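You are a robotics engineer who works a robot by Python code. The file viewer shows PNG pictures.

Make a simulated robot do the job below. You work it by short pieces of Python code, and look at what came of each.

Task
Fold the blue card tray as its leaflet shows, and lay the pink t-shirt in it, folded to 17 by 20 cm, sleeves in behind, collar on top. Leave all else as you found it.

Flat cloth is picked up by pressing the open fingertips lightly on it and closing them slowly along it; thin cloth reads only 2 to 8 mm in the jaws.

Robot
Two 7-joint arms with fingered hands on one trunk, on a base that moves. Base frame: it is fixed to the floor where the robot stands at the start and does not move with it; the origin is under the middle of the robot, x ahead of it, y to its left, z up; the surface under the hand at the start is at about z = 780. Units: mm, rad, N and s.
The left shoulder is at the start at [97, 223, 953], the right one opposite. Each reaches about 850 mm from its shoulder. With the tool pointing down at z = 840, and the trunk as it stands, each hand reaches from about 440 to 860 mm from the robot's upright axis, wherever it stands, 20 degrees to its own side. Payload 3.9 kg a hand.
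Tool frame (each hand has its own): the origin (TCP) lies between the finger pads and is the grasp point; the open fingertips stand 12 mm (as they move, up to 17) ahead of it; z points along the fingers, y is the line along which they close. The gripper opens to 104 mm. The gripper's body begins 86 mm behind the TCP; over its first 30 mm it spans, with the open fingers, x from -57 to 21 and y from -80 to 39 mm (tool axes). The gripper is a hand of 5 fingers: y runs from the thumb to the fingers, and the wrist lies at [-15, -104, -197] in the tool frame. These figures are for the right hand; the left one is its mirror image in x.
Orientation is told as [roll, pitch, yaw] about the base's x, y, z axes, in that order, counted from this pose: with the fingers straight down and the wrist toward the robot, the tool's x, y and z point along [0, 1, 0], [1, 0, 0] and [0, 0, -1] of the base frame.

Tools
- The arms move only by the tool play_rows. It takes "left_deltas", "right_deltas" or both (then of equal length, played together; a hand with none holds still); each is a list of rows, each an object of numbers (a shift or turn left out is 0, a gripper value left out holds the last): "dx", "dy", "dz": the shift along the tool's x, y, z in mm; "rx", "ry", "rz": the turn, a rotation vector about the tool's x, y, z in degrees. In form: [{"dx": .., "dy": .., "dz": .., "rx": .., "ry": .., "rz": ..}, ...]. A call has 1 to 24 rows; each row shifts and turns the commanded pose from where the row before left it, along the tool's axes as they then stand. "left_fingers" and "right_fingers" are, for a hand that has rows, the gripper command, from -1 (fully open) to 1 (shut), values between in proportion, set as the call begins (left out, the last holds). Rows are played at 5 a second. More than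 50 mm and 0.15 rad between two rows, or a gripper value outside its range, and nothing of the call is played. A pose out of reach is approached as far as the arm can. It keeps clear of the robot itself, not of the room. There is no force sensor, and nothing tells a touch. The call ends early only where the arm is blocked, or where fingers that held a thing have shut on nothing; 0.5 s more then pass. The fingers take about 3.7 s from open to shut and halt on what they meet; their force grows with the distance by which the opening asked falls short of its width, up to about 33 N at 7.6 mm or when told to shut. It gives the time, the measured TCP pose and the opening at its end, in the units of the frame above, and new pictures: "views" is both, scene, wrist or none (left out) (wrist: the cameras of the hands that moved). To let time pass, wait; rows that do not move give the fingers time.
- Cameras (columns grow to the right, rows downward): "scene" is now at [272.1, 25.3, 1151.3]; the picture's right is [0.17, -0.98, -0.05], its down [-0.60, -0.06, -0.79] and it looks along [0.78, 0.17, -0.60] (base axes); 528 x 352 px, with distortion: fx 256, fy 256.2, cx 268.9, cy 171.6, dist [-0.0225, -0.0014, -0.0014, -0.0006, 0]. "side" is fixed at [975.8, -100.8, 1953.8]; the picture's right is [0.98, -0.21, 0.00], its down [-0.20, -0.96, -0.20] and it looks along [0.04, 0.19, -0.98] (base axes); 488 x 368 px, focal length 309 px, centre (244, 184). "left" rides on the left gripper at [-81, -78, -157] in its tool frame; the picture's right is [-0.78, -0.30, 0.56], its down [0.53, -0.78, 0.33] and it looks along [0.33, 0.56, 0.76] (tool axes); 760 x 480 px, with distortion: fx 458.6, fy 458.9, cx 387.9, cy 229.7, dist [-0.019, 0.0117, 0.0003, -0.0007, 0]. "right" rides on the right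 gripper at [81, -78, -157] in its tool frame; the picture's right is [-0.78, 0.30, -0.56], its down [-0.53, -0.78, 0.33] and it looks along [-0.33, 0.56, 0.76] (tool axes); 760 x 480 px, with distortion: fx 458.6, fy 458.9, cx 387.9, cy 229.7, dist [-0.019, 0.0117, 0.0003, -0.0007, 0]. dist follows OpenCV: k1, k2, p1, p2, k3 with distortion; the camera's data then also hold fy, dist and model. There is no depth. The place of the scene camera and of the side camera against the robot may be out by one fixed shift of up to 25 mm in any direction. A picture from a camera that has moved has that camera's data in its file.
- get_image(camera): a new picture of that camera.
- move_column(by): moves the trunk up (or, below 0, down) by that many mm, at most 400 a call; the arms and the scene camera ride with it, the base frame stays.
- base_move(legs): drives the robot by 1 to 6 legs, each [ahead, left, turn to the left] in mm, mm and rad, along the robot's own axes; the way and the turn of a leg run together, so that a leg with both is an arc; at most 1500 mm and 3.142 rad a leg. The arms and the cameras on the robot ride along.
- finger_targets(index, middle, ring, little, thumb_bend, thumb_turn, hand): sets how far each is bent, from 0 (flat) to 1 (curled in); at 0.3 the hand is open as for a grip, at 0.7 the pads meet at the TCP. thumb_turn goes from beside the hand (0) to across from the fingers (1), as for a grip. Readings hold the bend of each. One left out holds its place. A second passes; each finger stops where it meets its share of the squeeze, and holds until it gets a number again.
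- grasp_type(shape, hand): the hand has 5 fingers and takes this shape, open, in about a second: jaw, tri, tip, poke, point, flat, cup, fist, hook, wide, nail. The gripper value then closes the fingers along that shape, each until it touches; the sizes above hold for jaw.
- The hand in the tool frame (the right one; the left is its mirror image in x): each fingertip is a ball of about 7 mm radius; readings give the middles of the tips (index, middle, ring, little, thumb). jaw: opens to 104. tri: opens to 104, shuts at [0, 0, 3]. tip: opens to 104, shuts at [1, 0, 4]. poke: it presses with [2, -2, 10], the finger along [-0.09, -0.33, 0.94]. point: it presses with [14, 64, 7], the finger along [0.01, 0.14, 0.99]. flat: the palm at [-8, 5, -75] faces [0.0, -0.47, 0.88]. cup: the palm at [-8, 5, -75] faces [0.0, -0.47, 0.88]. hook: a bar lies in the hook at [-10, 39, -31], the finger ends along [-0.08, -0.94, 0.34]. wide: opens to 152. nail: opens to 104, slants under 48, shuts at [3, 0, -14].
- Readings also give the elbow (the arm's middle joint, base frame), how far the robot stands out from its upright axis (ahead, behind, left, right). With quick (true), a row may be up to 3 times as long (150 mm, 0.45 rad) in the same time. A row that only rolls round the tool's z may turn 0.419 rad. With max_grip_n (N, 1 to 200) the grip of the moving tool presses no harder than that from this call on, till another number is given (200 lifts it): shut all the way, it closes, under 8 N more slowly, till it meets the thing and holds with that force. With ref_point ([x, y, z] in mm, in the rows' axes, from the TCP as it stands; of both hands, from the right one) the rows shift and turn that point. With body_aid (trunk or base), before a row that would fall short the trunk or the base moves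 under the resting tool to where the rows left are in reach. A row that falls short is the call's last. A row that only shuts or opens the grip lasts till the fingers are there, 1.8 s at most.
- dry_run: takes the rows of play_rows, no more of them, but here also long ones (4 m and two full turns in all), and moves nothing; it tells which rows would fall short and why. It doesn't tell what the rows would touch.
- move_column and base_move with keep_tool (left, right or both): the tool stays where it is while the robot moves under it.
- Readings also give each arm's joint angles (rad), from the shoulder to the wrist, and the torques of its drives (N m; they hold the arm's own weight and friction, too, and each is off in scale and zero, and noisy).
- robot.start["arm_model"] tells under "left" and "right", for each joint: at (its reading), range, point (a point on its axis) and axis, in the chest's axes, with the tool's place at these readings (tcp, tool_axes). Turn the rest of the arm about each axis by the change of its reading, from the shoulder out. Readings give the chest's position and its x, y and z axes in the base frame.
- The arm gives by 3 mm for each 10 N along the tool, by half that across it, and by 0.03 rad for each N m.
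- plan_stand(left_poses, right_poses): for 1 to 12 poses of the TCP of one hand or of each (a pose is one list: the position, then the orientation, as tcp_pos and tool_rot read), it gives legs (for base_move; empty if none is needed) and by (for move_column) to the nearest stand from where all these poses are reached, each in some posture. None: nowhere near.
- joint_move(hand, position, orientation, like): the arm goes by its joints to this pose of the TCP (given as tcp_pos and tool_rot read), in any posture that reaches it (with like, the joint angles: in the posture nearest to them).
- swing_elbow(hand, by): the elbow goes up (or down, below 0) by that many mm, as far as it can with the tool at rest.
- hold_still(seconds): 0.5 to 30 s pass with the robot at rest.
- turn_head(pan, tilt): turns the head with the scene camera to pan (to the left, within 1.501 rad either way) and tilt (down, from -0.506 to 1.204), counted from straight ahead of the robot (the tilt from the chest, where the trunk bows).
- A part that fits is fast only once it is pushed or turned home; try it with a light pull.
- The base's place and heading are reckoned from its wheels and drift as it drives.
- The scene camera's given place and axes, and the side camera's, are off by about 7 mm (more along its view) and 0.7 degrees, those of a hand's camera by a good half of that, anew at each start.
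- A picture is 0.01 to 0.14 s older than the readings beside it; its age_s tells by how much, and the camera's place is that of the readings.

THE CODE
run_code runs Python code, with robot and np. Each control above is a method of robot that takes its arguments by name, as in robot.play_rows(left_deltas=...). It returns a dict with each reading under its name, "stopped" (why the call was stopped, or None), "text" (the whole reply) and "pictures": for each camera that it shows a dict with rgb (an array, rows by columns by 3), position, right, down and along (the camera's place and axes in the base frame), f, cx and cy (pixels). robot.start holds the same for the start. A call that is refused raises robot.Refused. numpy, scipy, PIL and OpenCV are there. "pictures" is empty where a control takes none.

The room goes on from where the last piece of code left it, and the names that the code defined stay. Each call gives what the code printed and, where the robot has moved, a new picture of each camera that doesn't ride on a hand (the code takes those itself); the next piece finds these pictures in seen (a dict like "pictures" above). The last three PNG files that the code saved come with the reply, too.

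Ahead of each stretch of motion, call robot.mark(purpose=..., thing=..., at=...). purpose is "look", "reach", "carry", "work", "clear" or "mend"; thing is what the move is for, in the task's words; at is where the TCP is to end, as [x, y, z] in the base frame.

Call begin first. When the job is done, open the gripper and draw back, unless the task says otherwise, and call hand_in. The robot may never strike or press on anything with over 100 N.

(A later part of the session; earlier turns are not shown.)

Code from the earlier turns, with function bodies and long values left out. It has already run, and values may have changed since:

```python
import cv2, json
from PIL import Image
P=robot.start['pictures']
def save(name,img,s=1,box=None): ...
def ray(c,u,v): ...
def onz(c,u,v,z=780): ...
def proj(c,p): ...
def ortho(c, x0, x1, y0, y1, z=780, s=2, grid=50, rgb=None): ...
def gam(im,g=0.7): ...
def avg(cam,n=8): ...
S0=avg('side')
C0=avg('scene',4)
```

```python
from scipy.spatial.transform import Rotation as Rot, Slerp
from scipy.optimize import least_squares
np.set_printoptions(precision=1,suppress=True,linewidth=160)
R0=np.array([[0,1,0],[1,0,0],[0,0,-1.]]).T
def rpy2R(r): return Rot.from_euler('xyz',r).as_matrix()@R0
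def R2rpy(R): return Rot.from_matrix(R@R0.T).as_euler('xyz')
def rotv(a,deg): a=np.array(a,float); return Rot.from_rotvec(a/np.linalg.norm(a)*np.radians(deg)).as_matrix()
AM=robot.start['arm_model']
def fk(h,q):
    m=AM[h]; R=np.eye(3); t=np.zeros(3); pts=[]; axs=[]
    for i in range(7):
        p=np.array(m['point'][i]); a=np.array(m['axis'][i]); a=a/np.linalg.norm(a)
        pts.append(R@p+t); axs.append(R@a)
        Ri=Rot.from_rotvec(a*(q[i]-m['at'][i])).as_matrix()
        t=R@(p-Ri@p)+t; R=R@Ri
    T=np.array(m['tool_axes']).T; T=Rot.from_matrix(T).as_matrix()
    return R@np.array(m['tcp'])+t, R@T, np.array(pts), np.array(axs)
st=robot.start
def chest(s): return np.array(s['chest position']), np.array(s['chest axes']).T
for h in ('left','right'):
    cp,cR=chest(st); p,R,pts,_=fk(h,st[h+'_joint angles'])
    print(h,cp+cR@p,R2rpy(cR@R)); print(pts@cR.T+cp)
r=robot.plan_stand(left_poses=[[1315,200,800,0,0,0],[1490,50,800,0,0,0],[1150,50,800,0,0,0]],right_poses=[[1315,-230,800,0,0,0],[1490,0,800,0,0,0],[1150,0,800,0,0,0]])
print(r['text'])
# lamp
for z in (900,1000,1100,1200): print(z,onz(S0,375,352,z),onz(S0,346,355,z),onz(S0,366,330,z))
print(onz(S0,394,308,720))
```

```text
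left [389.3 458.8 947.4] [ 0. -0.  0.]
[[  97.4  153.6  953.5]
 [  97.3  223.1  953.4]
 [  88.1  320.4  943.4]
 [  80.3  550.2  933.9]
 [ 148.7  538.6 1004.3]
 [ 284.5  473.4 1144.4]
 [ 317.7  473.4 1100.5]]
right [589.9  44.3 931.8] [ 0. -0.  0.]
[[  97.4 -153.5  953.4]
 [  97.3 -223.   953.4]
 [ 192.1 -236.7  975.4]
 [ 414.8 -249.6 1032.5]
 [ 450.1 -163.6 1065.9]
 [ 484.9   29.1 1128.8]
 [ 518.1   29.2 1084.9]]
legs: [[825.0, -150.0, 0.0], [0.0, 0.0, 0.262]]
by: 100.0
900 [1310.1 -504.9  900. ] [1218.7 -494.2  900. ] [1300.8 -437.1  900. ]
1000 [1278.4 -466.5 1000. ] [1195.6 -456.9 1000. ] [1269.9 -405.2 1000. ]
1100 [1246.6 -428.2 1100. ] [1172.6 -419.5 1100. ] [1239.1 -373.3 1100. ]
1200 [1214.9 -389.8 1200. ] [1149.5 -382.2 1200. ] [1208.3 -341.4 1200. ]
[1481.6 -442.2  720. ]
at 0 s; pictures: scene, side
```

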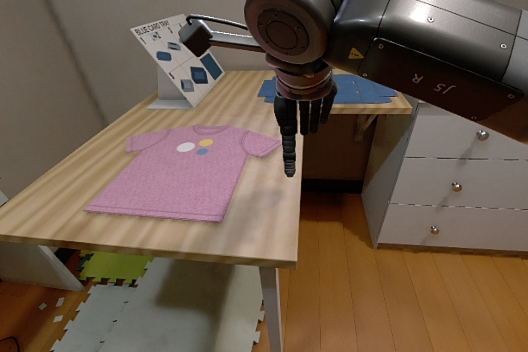

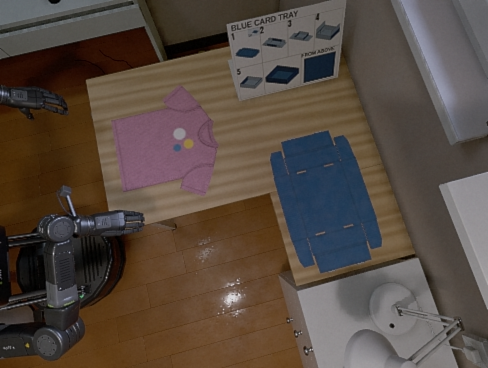

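```python
from scipy.interpolate import PchipInterpolator
S=dict(robot.start); CMD={}
def upd(r):
    global S
    for k,v in r.items():
        if k not in('pictures',): S[k]=v
    if r.get('stopped'): print('STOPPED:',r['stopped'])
    return r
def meas(h): return np.array(S[h+'_tcp_pos'],float), rpy2R(S[h+'_tool_rot'])
def sync(hs=('left','right')):
    for h in hs: CMD[h]=meas(h)
sync()
def ang(Ra,Rb): return np.linalg.norm(Rot.from_matrix(Ra.T@Rb).as_rotvec())
def torows(start,poses):
    p,R=start; rows=[]
    for q,Q in poses:
        d=R.T@(q-p); r=np.degrees(Rot.from_matrix(R.T@Q).as_rotvec())
        rows.append(dict(dx=float(d[0]),dy=float(d[1]),dz=float(d[2]),rx=float(r[0]),ry=float(r[1]),rz=float(r[2]))); p,R=q,Q
    return rows
def plan(ways,step=40,astep=.13,smooth=True):
    # ways: {hand:[(pos,R),...]} equal length; step may be a list (per leg)
    n=len(next(iter(ways.values()))); W={}
    for h,w in ways.items():
        L=[CMD[h]]
        for p,R in w: L.append((L[-1][0] if p is None else np.array(p,float), L[-1][1] if R is None else R))
        W[h]=L
    steps=step if np.ndim(step) else [step]*n
    ns=[max(1,int(np.ceil(max(max(np.linalg.norm(W[h][i+1][0]-W[h][i][0])/steps[i],ang(W[h][i][1],W[h][i+1][1])/astep) for h in W)-1e-6))) for i in range(n)]
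    while True:
        T=np.r_[0,np.cumsum(ns)].astype(float); t=np.arange(1,T[-1]+1); out={}; bad=None
        for h,L in W.items():
            Pp=np.array([a for a,b in L])
            ps=PchipInterpolator(T,Pp)(t) if (smooth and n>1) else np.stack([np.interp(t,T,Pp[:,k]) for k in range(3)],1)
            Rs=Slerp(T,Rot.from_matrix([b for a,b in L]))(t).as_matrix()
            out[h]=list(zip(ps,Rs)); d=np.linalg.norm(np.diff(np.vstack([Pp[0],ps]),axis=0),axis=1)
            if d.max()>49: bad=int(np.searchsorted(T,t[d.argmax()])-1)
        if bad is None: return out
        ns[bad]+=1
def status(hs=('left','right')):
    for h in hs:
        p,R=meas(h); print(h,'tcp',p,'rpy',np.degrees(S[h+'_tool_rot']),'err',p-CMD[h][0],'%.1fdeg'%np.degrees(ang(R,CMD[h][1])),'w',S[h+'_width'],'elbow',S[h+'_elbow'],'q',np.round(S[h+'_joint angles'],2).tolist())
def play(out,lf=None,rf=None,views=None,quiet=False,**kw):
    n=len(next(iter(out.values()))); k=int(np.ceil(n/24)); m=int(np.ceil(n/k)); r=None
    for a in range(0,n,m):
        args=dict(kw)
        for h in out: args[h+'_deltas']=torows(CMD[h],out[h][a:a+m])
        if lf is not None and 'left' in out: args['left_fingers']=lf
        if rf is not None and 'right' in out: args['right_fingers']=rf
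        if views and a+m>=n: args['views']=views
        r=upd(robot.play_rows(**args))
        for h in out: CMD[h]=out[h][min(a+m,n)-1]
        if r.get('stopped'): print(r['text']); status(out.keys()); sync(out.keys()); return r
    if not quiet: status(out.keys())
    return r
def dry(out):
    n=len(next(iter(out.values()))); idx=np.unique(np.linspace(0,n-1,min(n,24)).round().astype(int))
    r=robot.dry_run(**{h+'_deltas':torows(CMD[h],[out[h][i] for i in idx]) for h in out}); print('dry:',r['text']); return r
def go(left=None,right=None,step=40,astep=.13,smooth=True,test=False,**kw):
    w={}
    if left: w['left']=left
    if right: w['right']=right
    out=plan(w,step,astep,smooth)
    return dry(out) if test else play(out,**kw)
robot.mark(purpose='reach',thing='blue card tray',at=[400,-240,1100])
r=upd(robot.move_column(by=200)); sync(); print(r['text'])
go(right=[([400,-240,1100],rpy2R([0,0,0.3]))],test=True)
```

```text
time_s: 3.6
left_tcp_pos: [392.2, 461.4, 1144.1]
left_tool_rot: [-0.005, -0.002, 0.0]
left_width: 103.8
left_shape: jaw
left_bend: [0.3, 0.3, 0.3, 0.3, 0.3, 0.97]
left_fingertips: [[-5.3, 57.7, 3.4], [11.3, 59.9, 3.1], [27.9, 60.0, 0.2], [43.1, 56.8, -18.8], [0.5, -58.9, 1.5]]
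left_joint angles: [-0.34, 1.569, 0.939, 1.894, 1.545, -1.487, 0.323]
left_joint torques: [4.86, 10.3, 5.12, -1.42, -0.21, 0.55, 0.14]
left_elbow: [37.0, 551.0, 1187.0]
right_tcp_pos: [592.8, 46.6, 1128.6]
right_tool_rot: [-0.005, 0.0, 0.002]
right_width: 103.8
right_shape: jaw
right_bend: [0.3, 0.3, 0.3, 0.3, 0.3, 0.97]
right_fingertips: [[5.0, 58.9, 3.1], [-11.0, 59.1, 4.1], [-27.7, 58.6, 0.3], [-43.0, 56.1, -18.1], [0.5, -59.0, 1.7]]
right_joint angles: [1.922, 0.073, -1.574, 1.148, -1.866, 1.414, -2.046]
right_joint torques: [15.99, 4.2, 7.74, -2.48, -0.61, -0.27, -0.07]
right_elbow: [333.0, -227.0, 1278.0]
trunk travel left (down, up): [-294.0, 98.0]
robot x, y, heading: [0.5, 2.1, 0.003]
stands out: [670.0, 370.0, 610.0, 290.0]
chest position: [-17.9, 2.9, 1177.9]
chest axes: [[0.9993, -0.0001, -0.038], [0.0, 1.0, -0.0025], [0.038, 0.0024, 0.9993]]
head pan, tilt: [0.183, 0.34]
dry: every row is in reach
right fingertips at the last pose, as now bent (base frame): [[452.0, -218.0, 1098.0], [458.0, -234.0, 1097.0], [463.0, -250.0, 1101.0], [465.0, -265.0, 1120.0], [342.0, -258.0, 1099.0]]
at 4 s; pictures: scene, side
```

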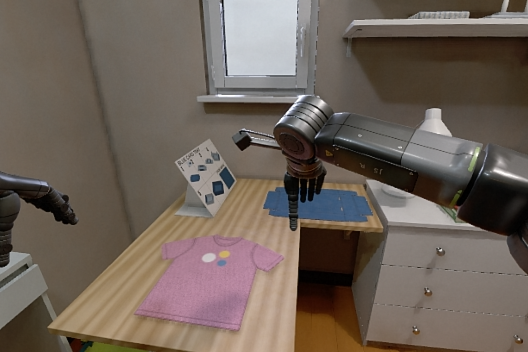

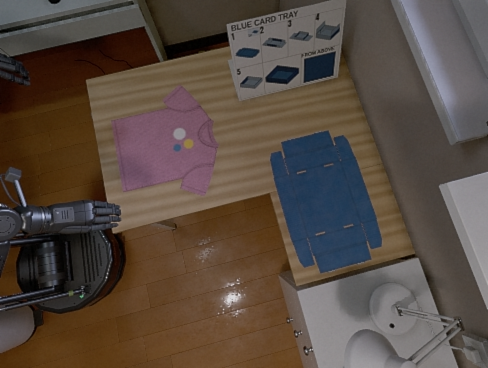

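```python
robot.mark(purpose='reach',thing='blue card tray',at=[430,-150,940])
L=[([430,190,940],rpy2R([0,0,-0.35]))]; Rr=[([430,-150,940],rpy2R([0,0,0.35]))]
go(left=L,right=Rr,test=True)
go(left=L,right=Rr,step=35)
print(S['stands out'],S['chest position'])
C1=avg('scene',4); S1=avg('side',3)
save('a.png',C1['rgb'],3); save('b.png',gam(S1['rgb']),3)
```

```text
dry: every row is in reach
left fingertips at the last pose, as now bent (base frame): [[480.0, 164.0, 938.0], [487.0, 180.0, 937.0], [494.0, 195.0, 941.0], [496.0, 210.0, 960.0], [372.0, 210.0, 939.0]]
right fingertips at the last pose, as now bent (base frame): [[480.0, -124.0, 938.0], [487.0, -140.0, 937.0], [493.0, -156.0, 941.0], [496.0, -171.0, 960.0], [373.0, -170.0, 939.0]]
left tcp [428.2 189.5 940.9] rpy [  0.3   0.  -20.1] err [-1.8 -0.5  0.9] 0.3deg w 103.8 elbow [207.0, 469.0, 1289.0] q [-0.92, 2.25, 0.69, 2.22, 0.93, -0.7, 1.28]
right tcp [ 428.4 -150.5  941.1] rpy [ 0.1 -0.2 19.6] err [-1.6 -0.5  1.1] 0.5deg w 103.8 elbow [225.0, -480.0, 1181.0] q [1.65, 0.96, -1.75, 2.22, -2.22, 1.08, -2.03]
[510.0, 370.0, 550.0, 550.0] [-18.2, 0.0, 1177.7]
at 7 s; pictures: scene, side, a.png, b.png
```

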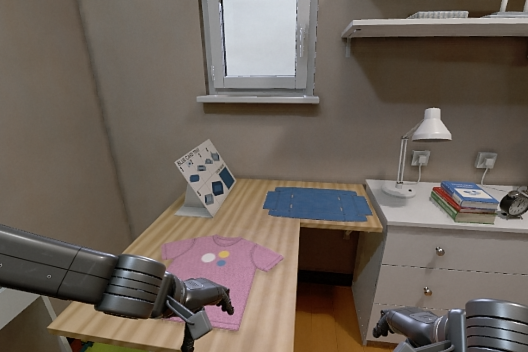

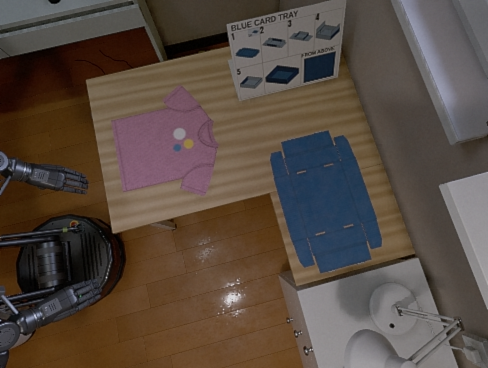

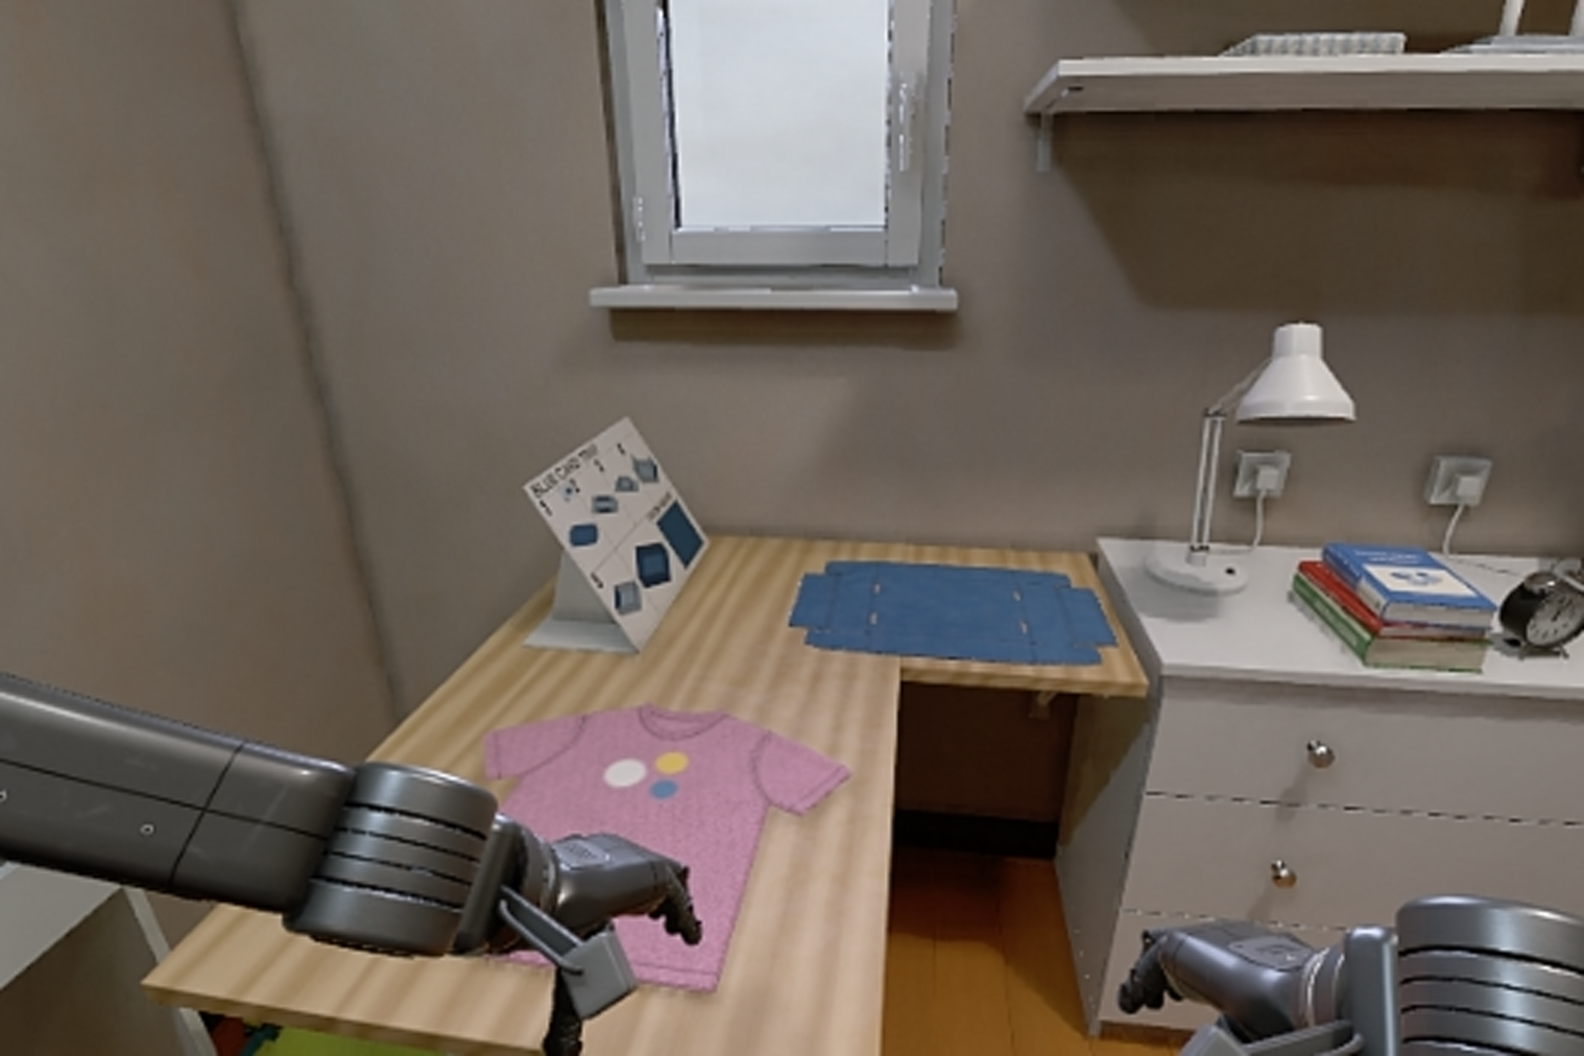

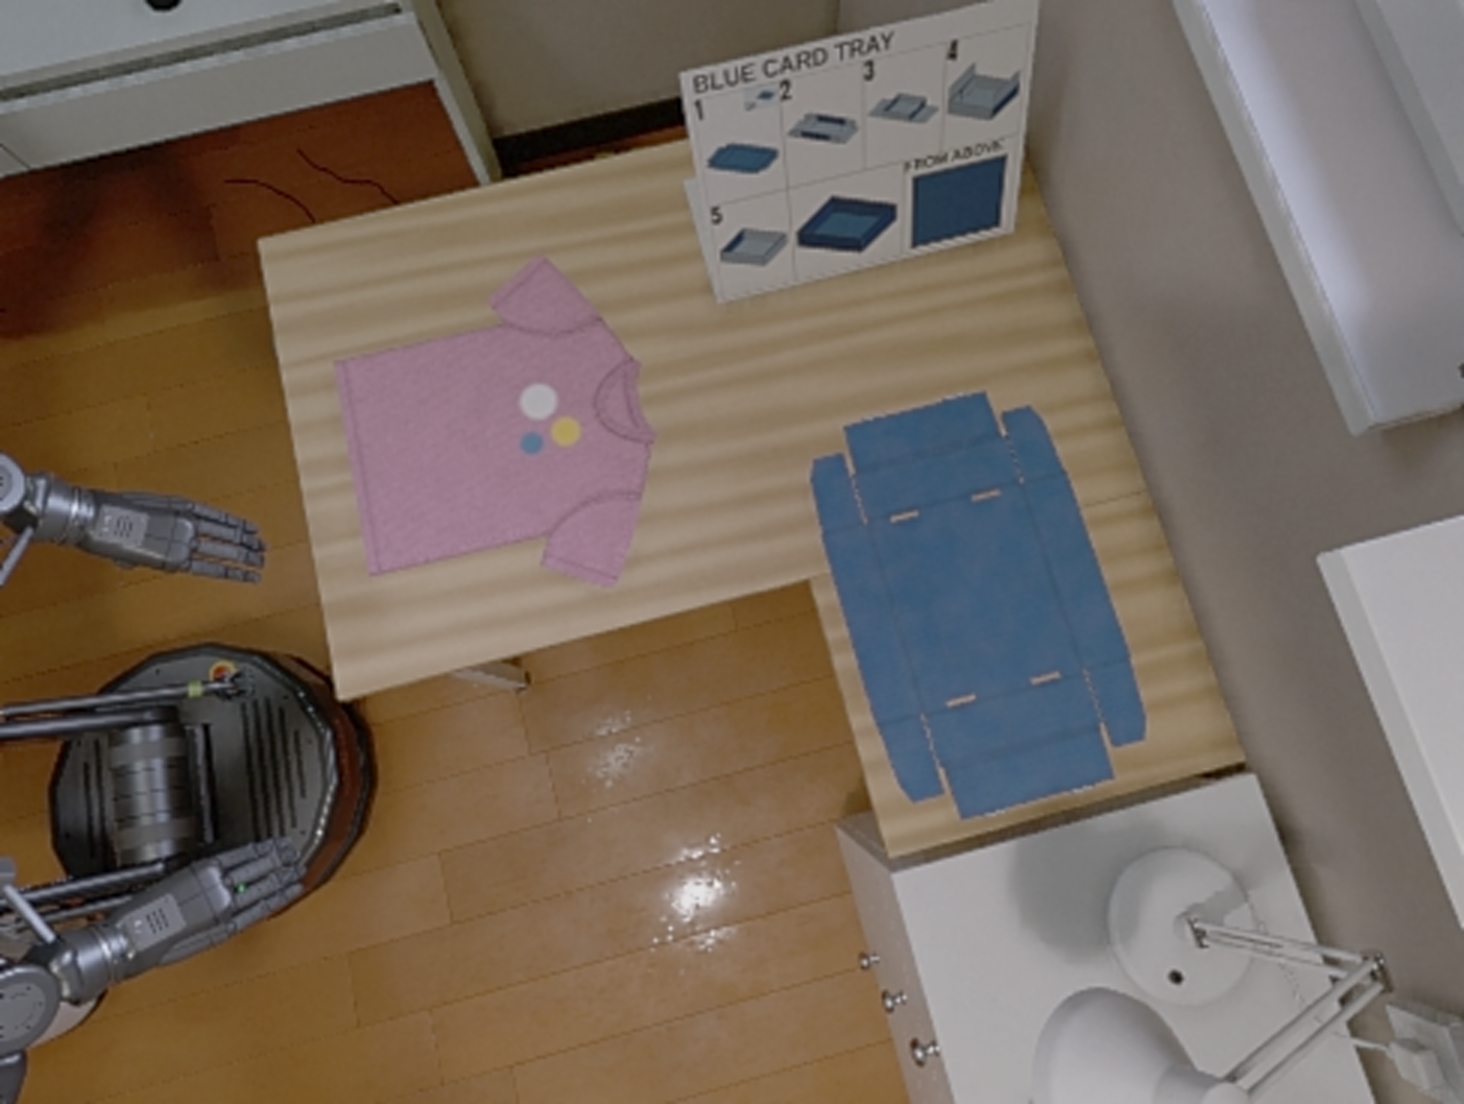

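```python
def tri(*obs):
    A=np.zeros((3,3)); b=np.zeros(3); rs=[ray(*o) for o in obs]
    for o,d in rs: M=np.eye(3)-np.outer(d,d); A+=M; b+=M@o
    p=np.linalg.solve(A,b); return p, np.array([np.linalg.norm(np.cross(p-o,d)) for o,d in rs])
print('lamp shade',tri((C1,1297/3,412/3),(S1,1118/3,1070/3)))
print('drawer top corner',tri((C1,1163/3,660/3),(S1,895/3,870/3)))
print('ext corner',tri((C1,1147/3,682/3),(S1,888/3,856/3)))
print('inner corner',tri((C1,899/3,668/3),(S1,810/3,580/3)))
print('shelf corner',tri((C1,1058/3,60/3),(S1,1318/3,555/3)))
print('sill corner',tri((C1,957/3,291/3),(S1,1355/3,433/3)))
print('leaflet tl',tri((C1,523/3,487/3),(S1,680/3,72/3)),'bl',tri((C1,640/3,650/3),(S1,720/3,302/3)),'br',tri((C1,708/3,543/3),(S1,1015/3,232/3)))
print('white dot',tri((C1,625/3,773/3),(S1,538/3,401/3)))
print(C1['position'],C1['along'])
def ik(h,p,R,q0,cpR=None,welb=None):
    cp,cR=cpR if cpR is not None else chest(S)
    pl=cR.T@(np.array(p,float)-cp); Rl=cR.T@R; rg=np.array(AM[h]['range'])
    def f(q):
        a,B,pts,_=fk(h,q); e=[(a-pl)/100,Rot.from_matrix(Rl.T@B).as_rotvec()*2]
        e.append((q-q0)*0.003)
        if welb is not None: e.append([((cR@pts[3]+cp)[2]-welb)/3000])
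        return np.concatenate(e)
    s=least_squares(f,np.clip(q0,rg[:,0]+.03,rg[:,1]-.03),bounds=(rg[:,0]+.02,rg[:,1]-.02))
    a,B,pts,_=fk(h,s.x); return s.x,np.linalg.norm(a-pl)+100*ang(B,Rl),pts@cR.T+cp
for z in (1200,1100,1000,900):
    q,e,pts=ik('right',[560,-150,800],rpy2R([0,0,.35]),np.array(S['right_joint angles']),welb=z); print(z,np.round(q,2).tolist(),round(e,1),pts[3],pts[5])
for z in (1200,1100,1000,900):
    q,e,pts=ik('left',[560,150,800],rpy2R([0,0,-.35]),np.array(S['left_joint angles']),welb=z); print(z,np.round(q,2).tolist(),round(e,1),pts[3],pts[5])
```

```text
lamp shade (array([1215.4, -422.2, 1164.5]), array([10.1, 10.1]))
drawer top corner (array([1128.5, -291.9,  827.1]), array([5.5, 5.5]))
ext corner (array([1130. , -278.9,  788.1]), array([3.5, 3.5]))
inner corner (array([1115. ,   71.4,  783.7]), array([1.8, 1.8]))
shelf corner (array([1224.3,  -81.7, 1583.6]), array([2.8, 2.8]))
sill corner (array([1480.6,   20.1, 1289.1]), array([1.7, 1.7]))
leaflet tl (array([1071.1,  613.7, 1054. ]), array([4.1, 4.1])) bl (array([1080.8,  464.4,  794.7]), array([3.3, 3.3])) br (array([1500.3,  485.8,  789.1]), array([1.8, 1.8]))
white dot (array([816.7, 377.4, 793.3]), array([3.1, 3.1]))
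[ 133.3   22.6 1414.6] [ 0.9  0.2 -0.4]
1200 [1.74, 0.49, -2.39, 1.53, -2.3, 0.42, -1.79] 0.0 [ 314.8 -366.9 1199.1] [ 467.  -199.9  997.2]
1100 [1.33, 0.67, -1.73, 1.53, -2.28, 0.73, -2.29] 0.0 [ 277.8 -413.1 1100.1] [ 467.  -199.9  997.2]
1000 [0.9, 0.61, -1.06, 1.53, -2.43, 1.01, -2.64] 0.0 [ 237.3 -397.6 1000.9] [ 467.  -199.9  997.2]
900 [0.62, 0.37, -0.54, 1.53, -2.64, 1.22, -2.98] 0.0 [ 204.  -332.9  926.6] [ 466.9 -199.9  997.2]
1200 [-1.13, 2.55, 0.5, 1.78, 0.47, -0.28, 1.78] 84.9 [ 280.4  396.8 1269.8] [ 425.5  253.2 1045.7]
1100 [-1.13, 2.55, 0.5, 1.78, 0.47, -0.28, 1.78] 84.9 [ 280.4  396.8 1269.8] [ 425.5  253.2 1045.7]
1000 [-1.13, 2.55, 0.5, 1.78, 0.47, -0.28, 1.78] 84.9 [ 280.4  396.8 1269.8] [ 425.5  253.2 1045.7]
900 [-1.13, 2.55, 0.5, 1.78, 0.47, -0.28, 1.78] 84.9 [ 280.4  396.8 1269.8] [ 425.5  253.2 1045.7]
at 7 s; pictures: none, as the robot has not moved
```

```python
Rc=avg('right',4); Lc=avg('left',4)
save('a.png',np.vstack([gam(Lc['rgb']),gam(Rc['rgb'])]),1.5)
save('b.png',gam(P['right']['rgb']),7,(460,0,650,150))
save('c.png',gam(C1['rgb']),11,(255,178,385,235))
```

```text
at 7 s; pictures: a.png, b.png, c.png
```

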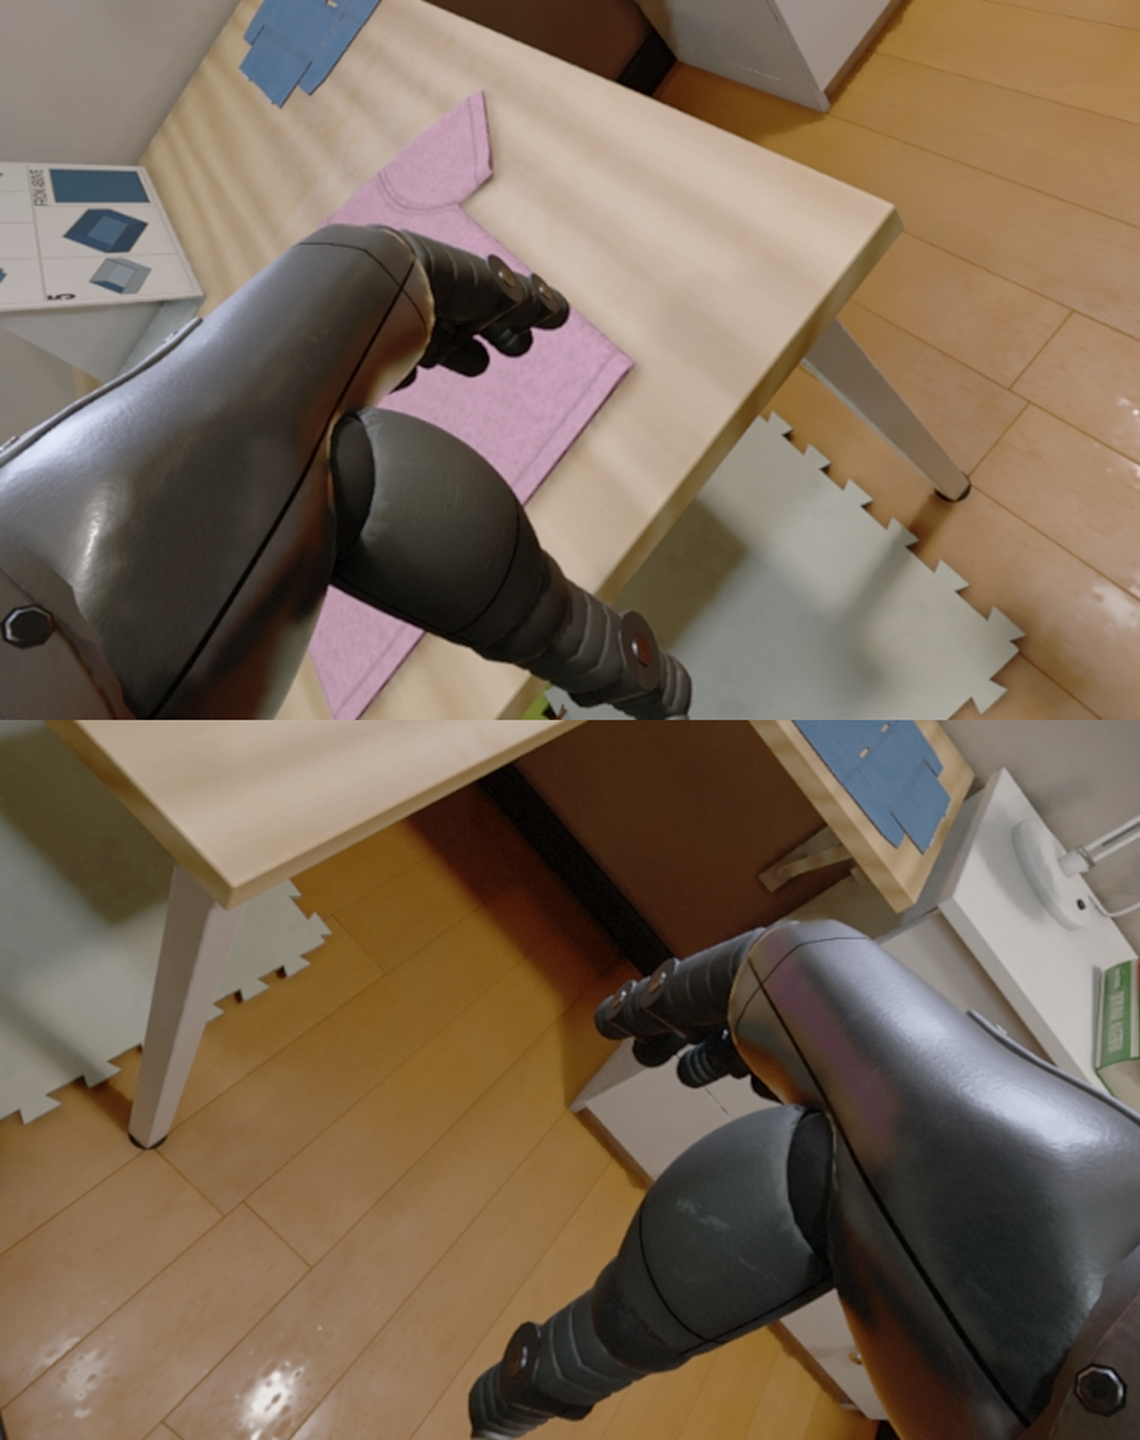

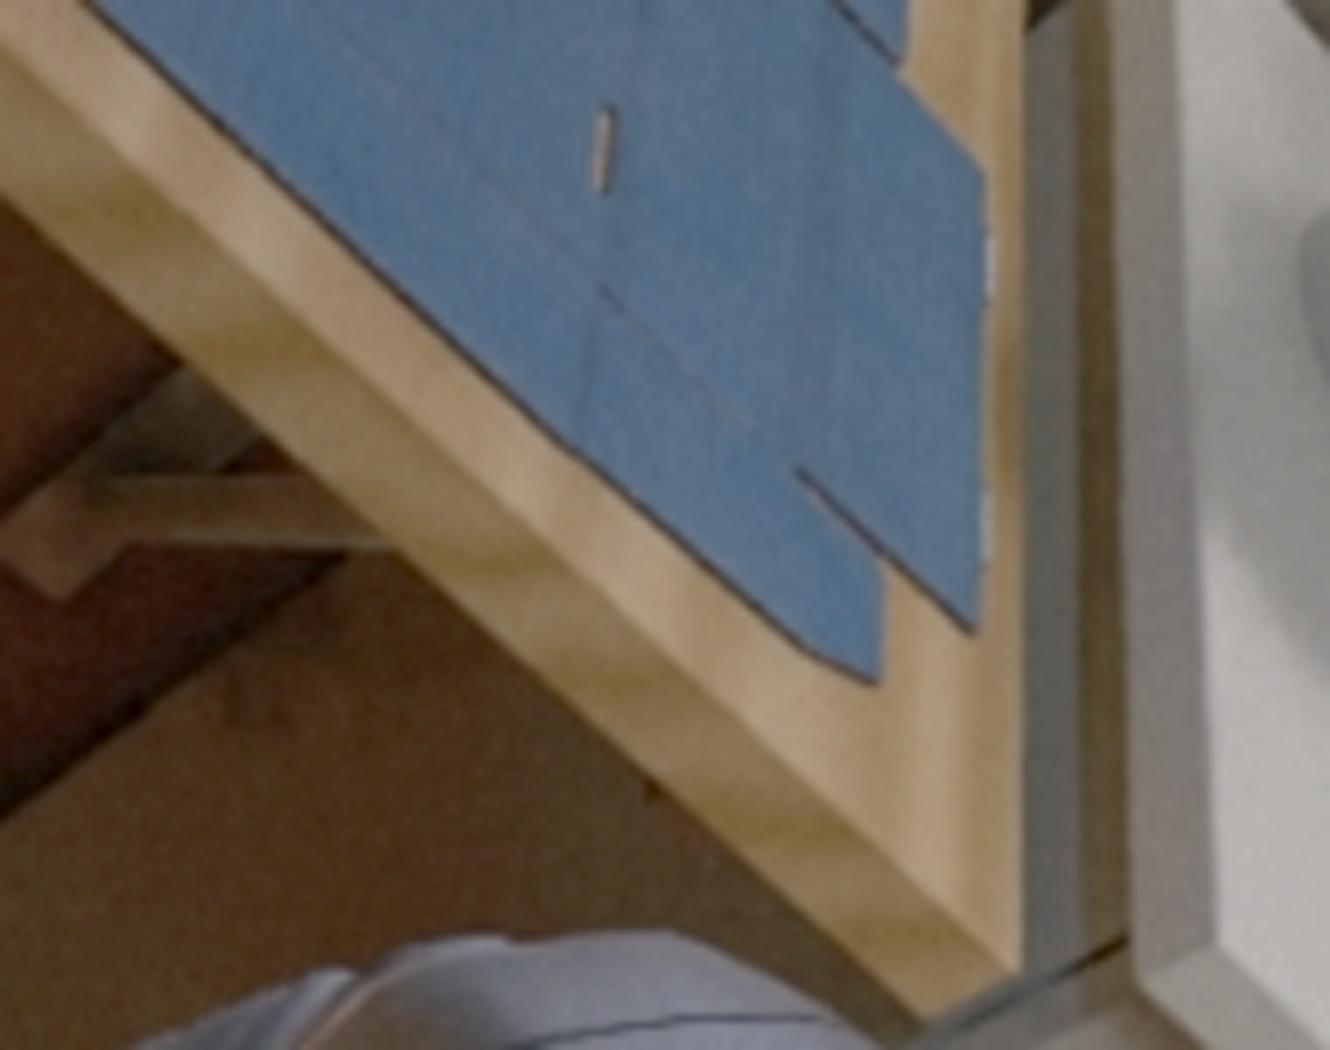

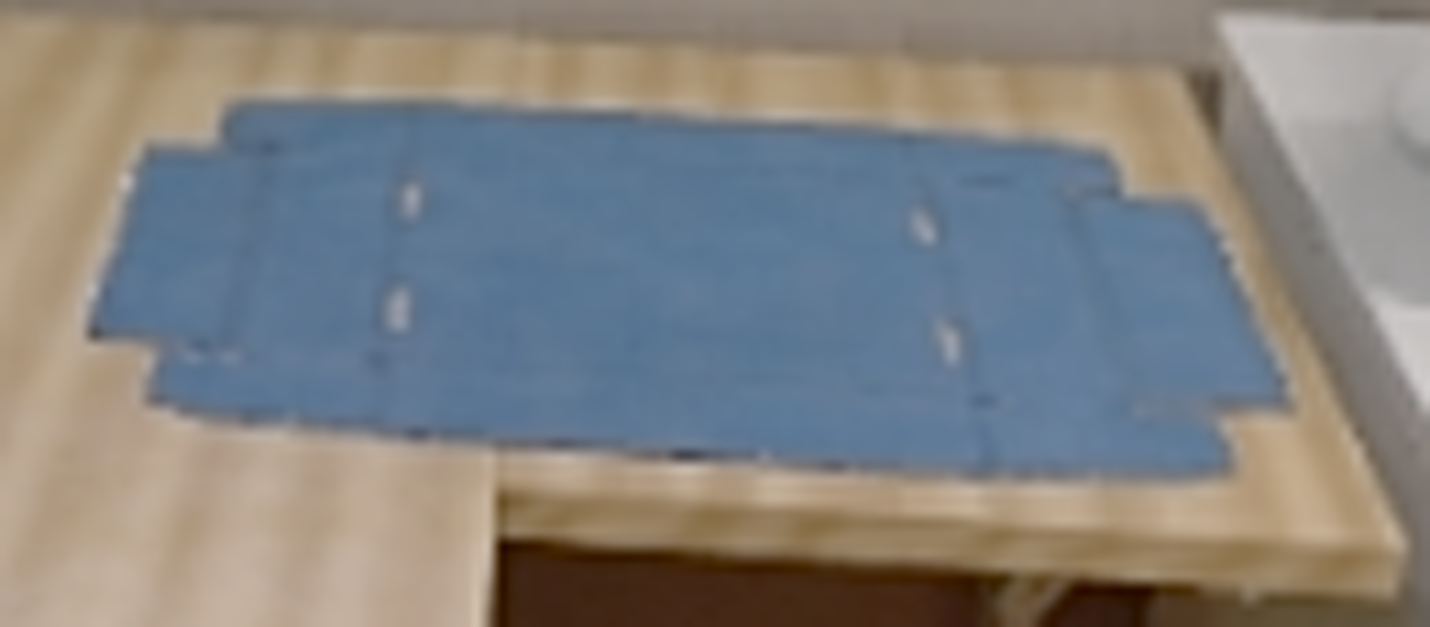

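```python
rng=np.random.default_rng(0)
def allik(h,p,R,welb,cpR=None,n=25):
    rg=np.array(AM[h]['range']); sols=[]
    for i in range(n):
        q0=rg[:,0]+rng.random(7)*(rg[:,1]-rg[:,0])
        q,e,pts=ik(h,p,R,q0,cpR,welb); q,e,pts=ik(h,p,R,q,cpR,welb)
        if e<2 and not any(np.abs(q-s[0]).max()<.3 for s in sols): sols.append((q,pts))
    return sols
for h,sg in(('left',1),('right',-1)):
    for q,pts in allik(h,[480,sg*170,930],rpy2R([0,0,-sg*.35]),1000): print(h,np.round(q,2).tolist(),pts[3],pts[5])
```

```text
left [0.78, 0.71, -0.67, 2.01, 0.78, -1.47, 0.5] [ 204.8  426.  1000. ] [ 387.1  219.9 1127.2]
left [-1.13, 2.32, 0.89, 2.01, 1.02, -0.72, 1.14] [ 239.5  450.4 1257.8] [ 387.   220.  1127.2]
left [-1.13, 2.32, 0.89, 2.01, -2.13, 0.72, -2.0] [ 239.6  450.4 1257.8] [ 386.9  219.9 1127.2]
left [0.78, 0.71, -0.67, 2.01, -2.36, 1.47, -2.64] [ 204.9  425.9 1000. ] [ 387.   219.8 1127.2]
right [-1.13, 2.33, 0.89, 2.02, 1.02, -0.73, 1.15] [ 242.2 -452.6 1256.7] [ 386.9 -220.  1127.2]
right [0.8, 0.71, -0.69, 2.02, 0.77, -1.48, 0.51] [ 207.9 -428.6 1000. ] [ 387.  -219.9 1127.2]
right [0.8, 0.71, -0.69, 2.02, -2.37, 1.48, -2.63] [ 207.8 -428.6 1000. ] [ 387.  -219.9 1127.2]
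at 7 s; pictures: none, as the robot has not moved
```

```python
qg=np.array([0.78,0.71,-0.67,2.01,0.78,-1.47,0.5])
cp,cR=chest(S)
for h in('left','right'):
    q0=np.array(S[h+'_joint angles'])
    for t in np.linspace(0,1,9):
        p,R,pts,_=fk(h,q0+(qg-q0)*t); print(h,'%.2f'%t,cp+cR@p,'z',cR@R[:,2],'elbow',cp+cR@pts[3],'wrist',cp+cR@pts[5])
```

```text
left 0.00 [425.7 187.9 942.2] z [ 0.  0. -1.] elbow [ 205.   467.1 1289.3] wrist [ 332.4  236.3 1139.6]
left 0.12 [449.  295.1 970.4] z [ 0.1  0.1 -1. ] elbow [ 142.2  505.3 1285.3] wrist [ 331.   303.8 1160.2]
left 0.25 [443.9 377.8 981. ] z [ 0.1  0.2 -1. ] elbow [  87.2  532.1 1256.1] wrist [ 318.9  359.  1165.5]
left 0.38 [428.8 425.5 969.2] z [ 0.1  0.1 -1. ] elbow [  49.5  546.3 1206.9] wrist [ 307.1  395.4 1154.4]
left 0.50 [419.9 433.2 942. ] z [ 0.1  0.1 -1. ] elbow [  35.9  547.3 1146.5] wrist [ 304.8  408.2 1132.2]
left 0.62 [425.3 402.8 913.5] z [ 0.  0. -1.] elbow [  48.8  534.8 1085.8] wrist [ 316.8  395.2 1108.9]
left 0.75 [443.2 341.3 897.6] z [-0. -0. -1.] elbow [  85.9  509.6 1035.6] wrist [ 340.8  357.  1095.8]
left 0.88 [465.  259.6 902.7] z [-0.  -0.1 -1. ] elbow [ 141.   472.6 1004.9] wrist [ 368.5  296.9 1101. ]
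left 1.00 [480.4 169.7 928.9] z [-0. -0. -1.] elbow [204.6 425.5 999.2] wrist [ 388.   220.3 1126.2]
right 0.00 [ 427.1 -151.4  942.3] z [ 0.  0. -1.] elbow [ 224.2 -481.9 1179.8] wrist [ 332.6 -201.9 1138.7]
right 0.12 [376.  -39.3 982. ] z [-0.3  0.6 -0.7] elbow [ 231.8 -475.2 1159.8] wrist [ 339.3 -192.5 1140.8]
right 0.25 [ 362.9   28.3 1080.2] z [-0.4  0.9 -0.1] elbow [ 236.8 -468.4 1138.4] wrist [ 346.  -185.8 1142.7]
right 0.38 [ 404.8   31.8 1182.9] z [-0.1  0.8  0.5] elbow [ 239.1 -461.7 1115.7] wrist [ 352.9 -182.3 1144.1]
right 0.50 [ 484.5  -19.1 1233.3] z [0.5 0.4 0.8] elbow [ 238.5 -455.  1092.2] wrist [ 360.  -182.4 1144.5]
right 0.62 [ 560.6  -91.7 1204.6] z [ 0.9 -0.   0.4] elbow [ 234.9 -448.4 1068.2] wrist [ 367.4 -186.4 1143.4]
right 0.75 [ 592.5 -150.2 1113.3] z [ 0.9 -0.3 -0.2] elbow [ 228.1 -441.8 1044.2] wrist [ 374.9 -194.7 1140.2]
right 0.88 [ 562.1 -175.3 1005.5] z [ 0.6 -0.2 -0.8] elbow [ 218.2 -435.3 1020.4] wrist [ 382.  -207.3 1134.4]
right 1.00 [ 480.5 -172.5  928.2] z [-0.  0. -1.] elbow [ 205.1 -428.9  997.4] wrist [ 388.1 -224.1 1125.3]
at 7 s; pictures: none, as the robot has not moved
```

```python
robot.mark(purpose='reach',thing='blue card tray',at=[480,170,930])
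r=upd(robot.joint_move(hand='left',position=[480,170,930],orientation=[0,0,-.35],like=qg.tolist())); sync(); status(['left'])
robot.mark(purpose='reach',thing='blue card tray',at=[480,-170,930])
try:
    r=upd(robot.joint_move(hand='right',position=[480,-170,930],orientation=[0,0,.35],like=qg.tolist())); sync(); status(['right'])
except robot.Refused as e: print('refused',e)
print(S['stands out'],S['time_s'])
```

```text
left tcp [480.3 169.7 929.7] rpy [  0.1   0.2 -20. ] err [0. 0. 0.] 0.0deg w 103.8 elbow [207.0, 426.0, 998.0] q [0.78, 0.7, -0.67, 2.02, 0.77, -1.49, 0.5]
right tcp [ 479.6 -170.   929.9] rpy [ 0.1  0.1 20.2] err [0. 0. 0.] 0.0deg w 103.8 elbow [206.0, -426.0, 998.0] q [0.78, 0.7, -0.66, 2.02, 0.77, -1.49, 0.5]
[560.0, 370.0, 500.0, 500.0] 16.1
at 16 s; pictures: scene, side
```

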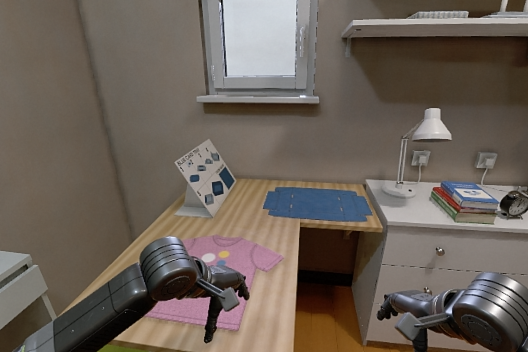

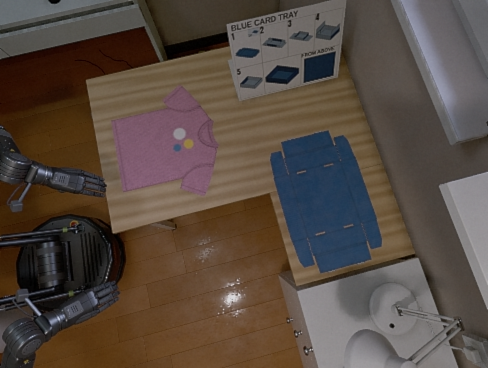

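```python
Rc=avg('right',2); S1=avg('side',2)
a=ortho(Rc,-300,1300,-1400,400,z=0,s=.45,grid=200,rgb=gam(Rc['rgb'])); b=ortho(S1,-300,1300,-1400,400,z=0,s=.45,grid=200,rgb=gam(S1['rgb']))
save('a.png',np.hstack([a,b]))
def rz(a): c,s=np.cos(a),np.sin(a); return np.array([[c,-s],[s,c]])
def leg_to(p0,p1):
    # constant-twist leg from pose p0 to p1
    d=rz(-p0[2])@(np.array(p1[:2])-p0[:2]); th=p1[2]-p0[2]
    if abs(th)<1e-6: return [d[0],d[1],0.]
    V=np.array([[np.sin(th),-(1-np.cos(th))],[1-np.cos(th),np.sin(th)]])/th
    v=np.linalg.solve(V,d); return [float(v[0]),float(v[1]),float(th)]
def simleg(p0,l,n=12):
    out=[]
    for t in np.linspace(1e-4,1,n):
        th=l[2]*t+1e-9; V=np.array([[np.sin(th),-(1-np.cos(th))],[1-np.cos(th),np.sin(th)]])/th
        out.append(np.r_[np.array(p0[:2])+rz(p0[2])@V@(np.array(l[:2])*t),p0[2]+th])
    return out
poses=[np.array(S['robot x, y, heading']),np.array([480,-270,np.radians(35)]),np.array([790,-185,np.radians(52)])]
legs=[leg_to(a,b) for a,b in zip(poses[:-1],poses[1:])]; print(legs)
for p0,l in zip(poses,legs):
    for p in simleg(p0,l,7):
        w=lambda v:p[:2]+rz(p[2])@np.array(v)
        print(p[:2],'%.0f'%np.degrees(p[2]),'leg %.0f'%np.hypot(*(p[:2]-[570,105])),'corner %.0f'%np.hypot(*(p[:2]-[495,52])),'Relb',w([206,-426]),'Rsh',w([20,-223]),'Rwr',w([388,-222]),'Lhand',w([540,170]))
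```

```text
[[380.71365889523236, -410.5492064771641, 0.6078652381980153], [284.4183217500664, -152.29110173751835, 0.2967059728390361]]
[0.5 2.1] 0 leg 579 corner 497 Relb [ 207.8 -423.3] Rsh [  21.2 -220.9] Rwr [ 389.2 -218.8] Lhand [540.  173.7]
[ 67.5 -62.8] 6 leg 530 corner 443 Relb [ 316.8 -465. ] Rsh [ 110.7 -282.5] Rwr [ 476.6 -243.2] Lhand [586.9 162.5]
[ 140.8 -120.6] 12 leg 485 corner 394 Relb [ 429.4 -495.6] Rsh [ 205.9 -334.8] Rwr [ 565.9 -258.7] Lhand [634.7 156.1]
[ 219.4 -170.7] 18 leg 446 corner 354 Relb [ 544.5 -514.5] Rsh [ 305.9 -377.2] Rwr [ 656.4 -265.1] Lhand [682.8 154.5]
[ 302.8 -212.5] 23 leg 415 corner 327 Relb [ 661.  -521.7] Rsh [ 409.7 -409.3] Rwr [ 747.  -262.3] Lhand [730.9 157.9]
[ 389.9 -245.8] 29 leg 394 corner 316 Relb [ 777.6 -517.2] Rsh [ 516.2 -430.7] Rwr [ 836.9 -250.3] Lhand [778.4 166. ]
[ 480. -270.] 35 leg 386 corner 322 Relb [ 893.1 -500.8] Rsh [ 624.3 -441.2] Rwr [ 925.2 -229.3] Lhand [824.8 179. ]
[ 480. -270.] 35 leg 386 corner 322 Relb [ 893.1 -500.8] Rsh [ 624.3 -441.2] Rwr [ 925.2 -229.3] Lhand [824.9 179. ]
[ 533.2 -262.3] 38 leg 369 corner 317 Relb [ 957.2 -472.4] Rsh [ 685.8 -426.1] Rwr [ 975.8 -199.6] Lhand [855.4 203.2]
[ 586.  -251.9] 41 leg 357 corner 317 Relb [1019.9 -440.8] Rsh [ 746.5 -408.1] Rwr [1025.  -167.5] Lhand [884.8 228.9]
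[ 638.2 -239. ] 44 leg 351 corner 324 Relb [1080.8 -406.2] Rsh [ 806.2 -387. ] Rwr [1072.4 -133. ] Lhand [912.8 256. ]
[ 689.7 -223.5] 46 leg 350 corner 337 Relb [1140.  -368.6] Rsh [ 864.8 -363. ] Rwr [1118.1  -96.1] Lhand [939.5 284.5]
[ 740.3 -205.5] 49 leg 354 corner 356 Relb [1197.3 -328.2] Rsh [ 922.1 -336.2] Rwr [1162.   -57.1] Lhand [964.8 314.2]
[ 790. -185.] 52 leg 364 corner 378 Relb [1252.5 -284.9] Rsh [ 978.  -306.5] Rwr [1203.8  -15.9] Lhand [988.5 345.2]
at 16 s; pictures: a.png
```

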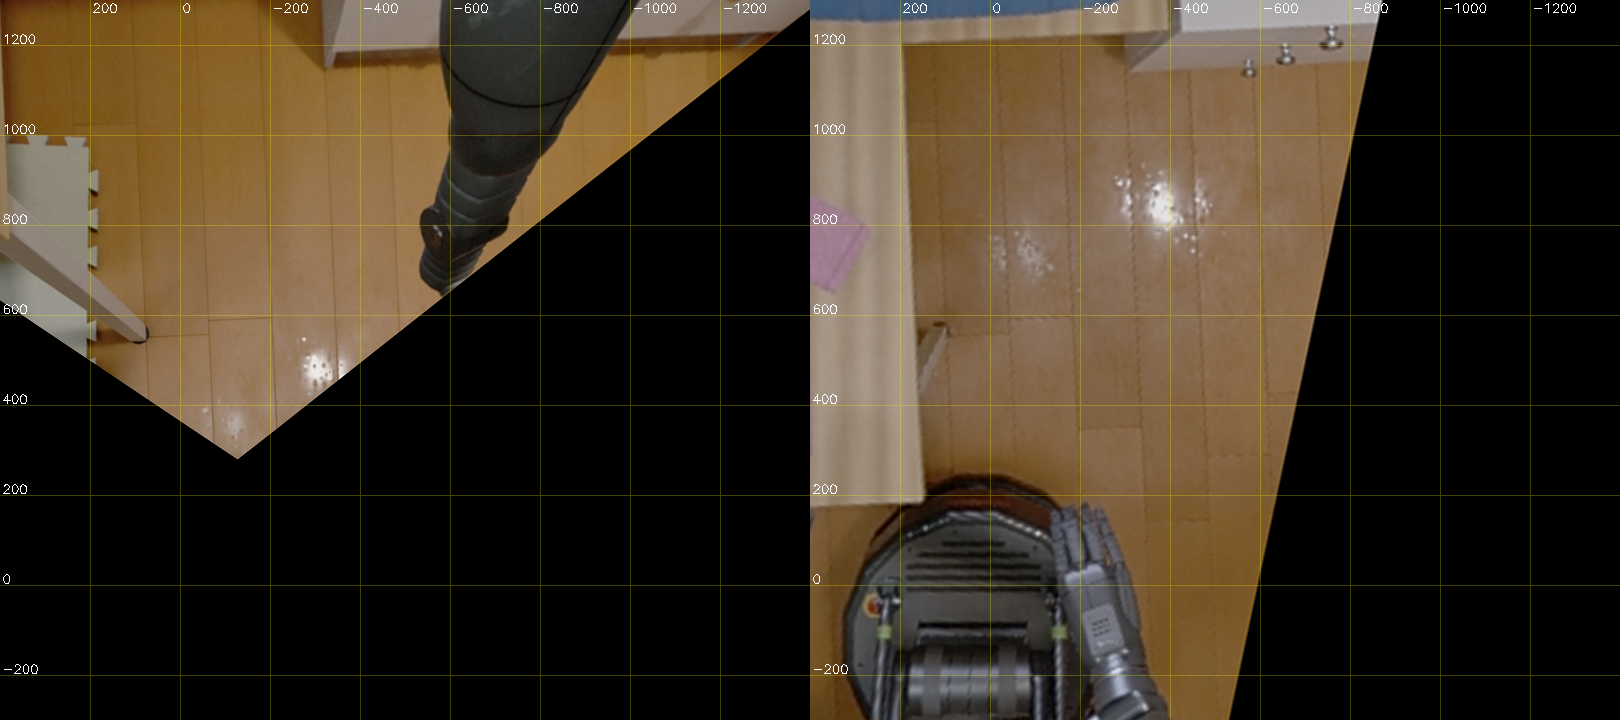

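```python
poses=[np.array(S['robot x, y, heading']),np.array([500,-290,np.radians(42)]),np.array([790,-195,np.radians(54)])]
legs=[leg_to(a,b) for a,b in zip(poses[:-1],poses[1:])]
robot.mark(purpose='reach',thing='blue card tray',at=[1210,93,930])
r=upd(robot.base_move(legs=legs)); sync(); print(S['robot x, y, heading'],S['time_s']); status()
r=upd(robot.turn_head(pan=-0.15,tilt=0.85))
C2=avg('scene',4); S2=avg('side',3); Rc=avg('right',3); Lc=avg('left',3)
save('a.png',C2['rgb'],3); save('b.png',gam(S2['rgb']),3); save('c.png',np.vstack([gam(Lc['rgb']),gam(Rc['rgb'])]),1.5)
```

```text
[788.1, -192.6, 0.957] 21.8
left tcp [929.4 295.5 930.2] rpy [ 0.1  0.1 34.9] err [0. 0. 0.] 0.0deg w 103.8 elbow [563.0, 219.0, 998.0] q [0.78, 0.7, -0.67, 2.02, 0.77, -1.49, 0.5]
right tcp [1206.9   99.8  930.6] rpy [ 0.   0.1 75.1] err [0. 0. 0.] 0.0deg w 103.8 elbow [1259.0, -271.0, 998.0] q [0.78, 0.7, -0.66, 2.02, 0.77, -1.49, 0.5]
at 23 s; pictures: scene, side, a.png, b.png, c.png
```

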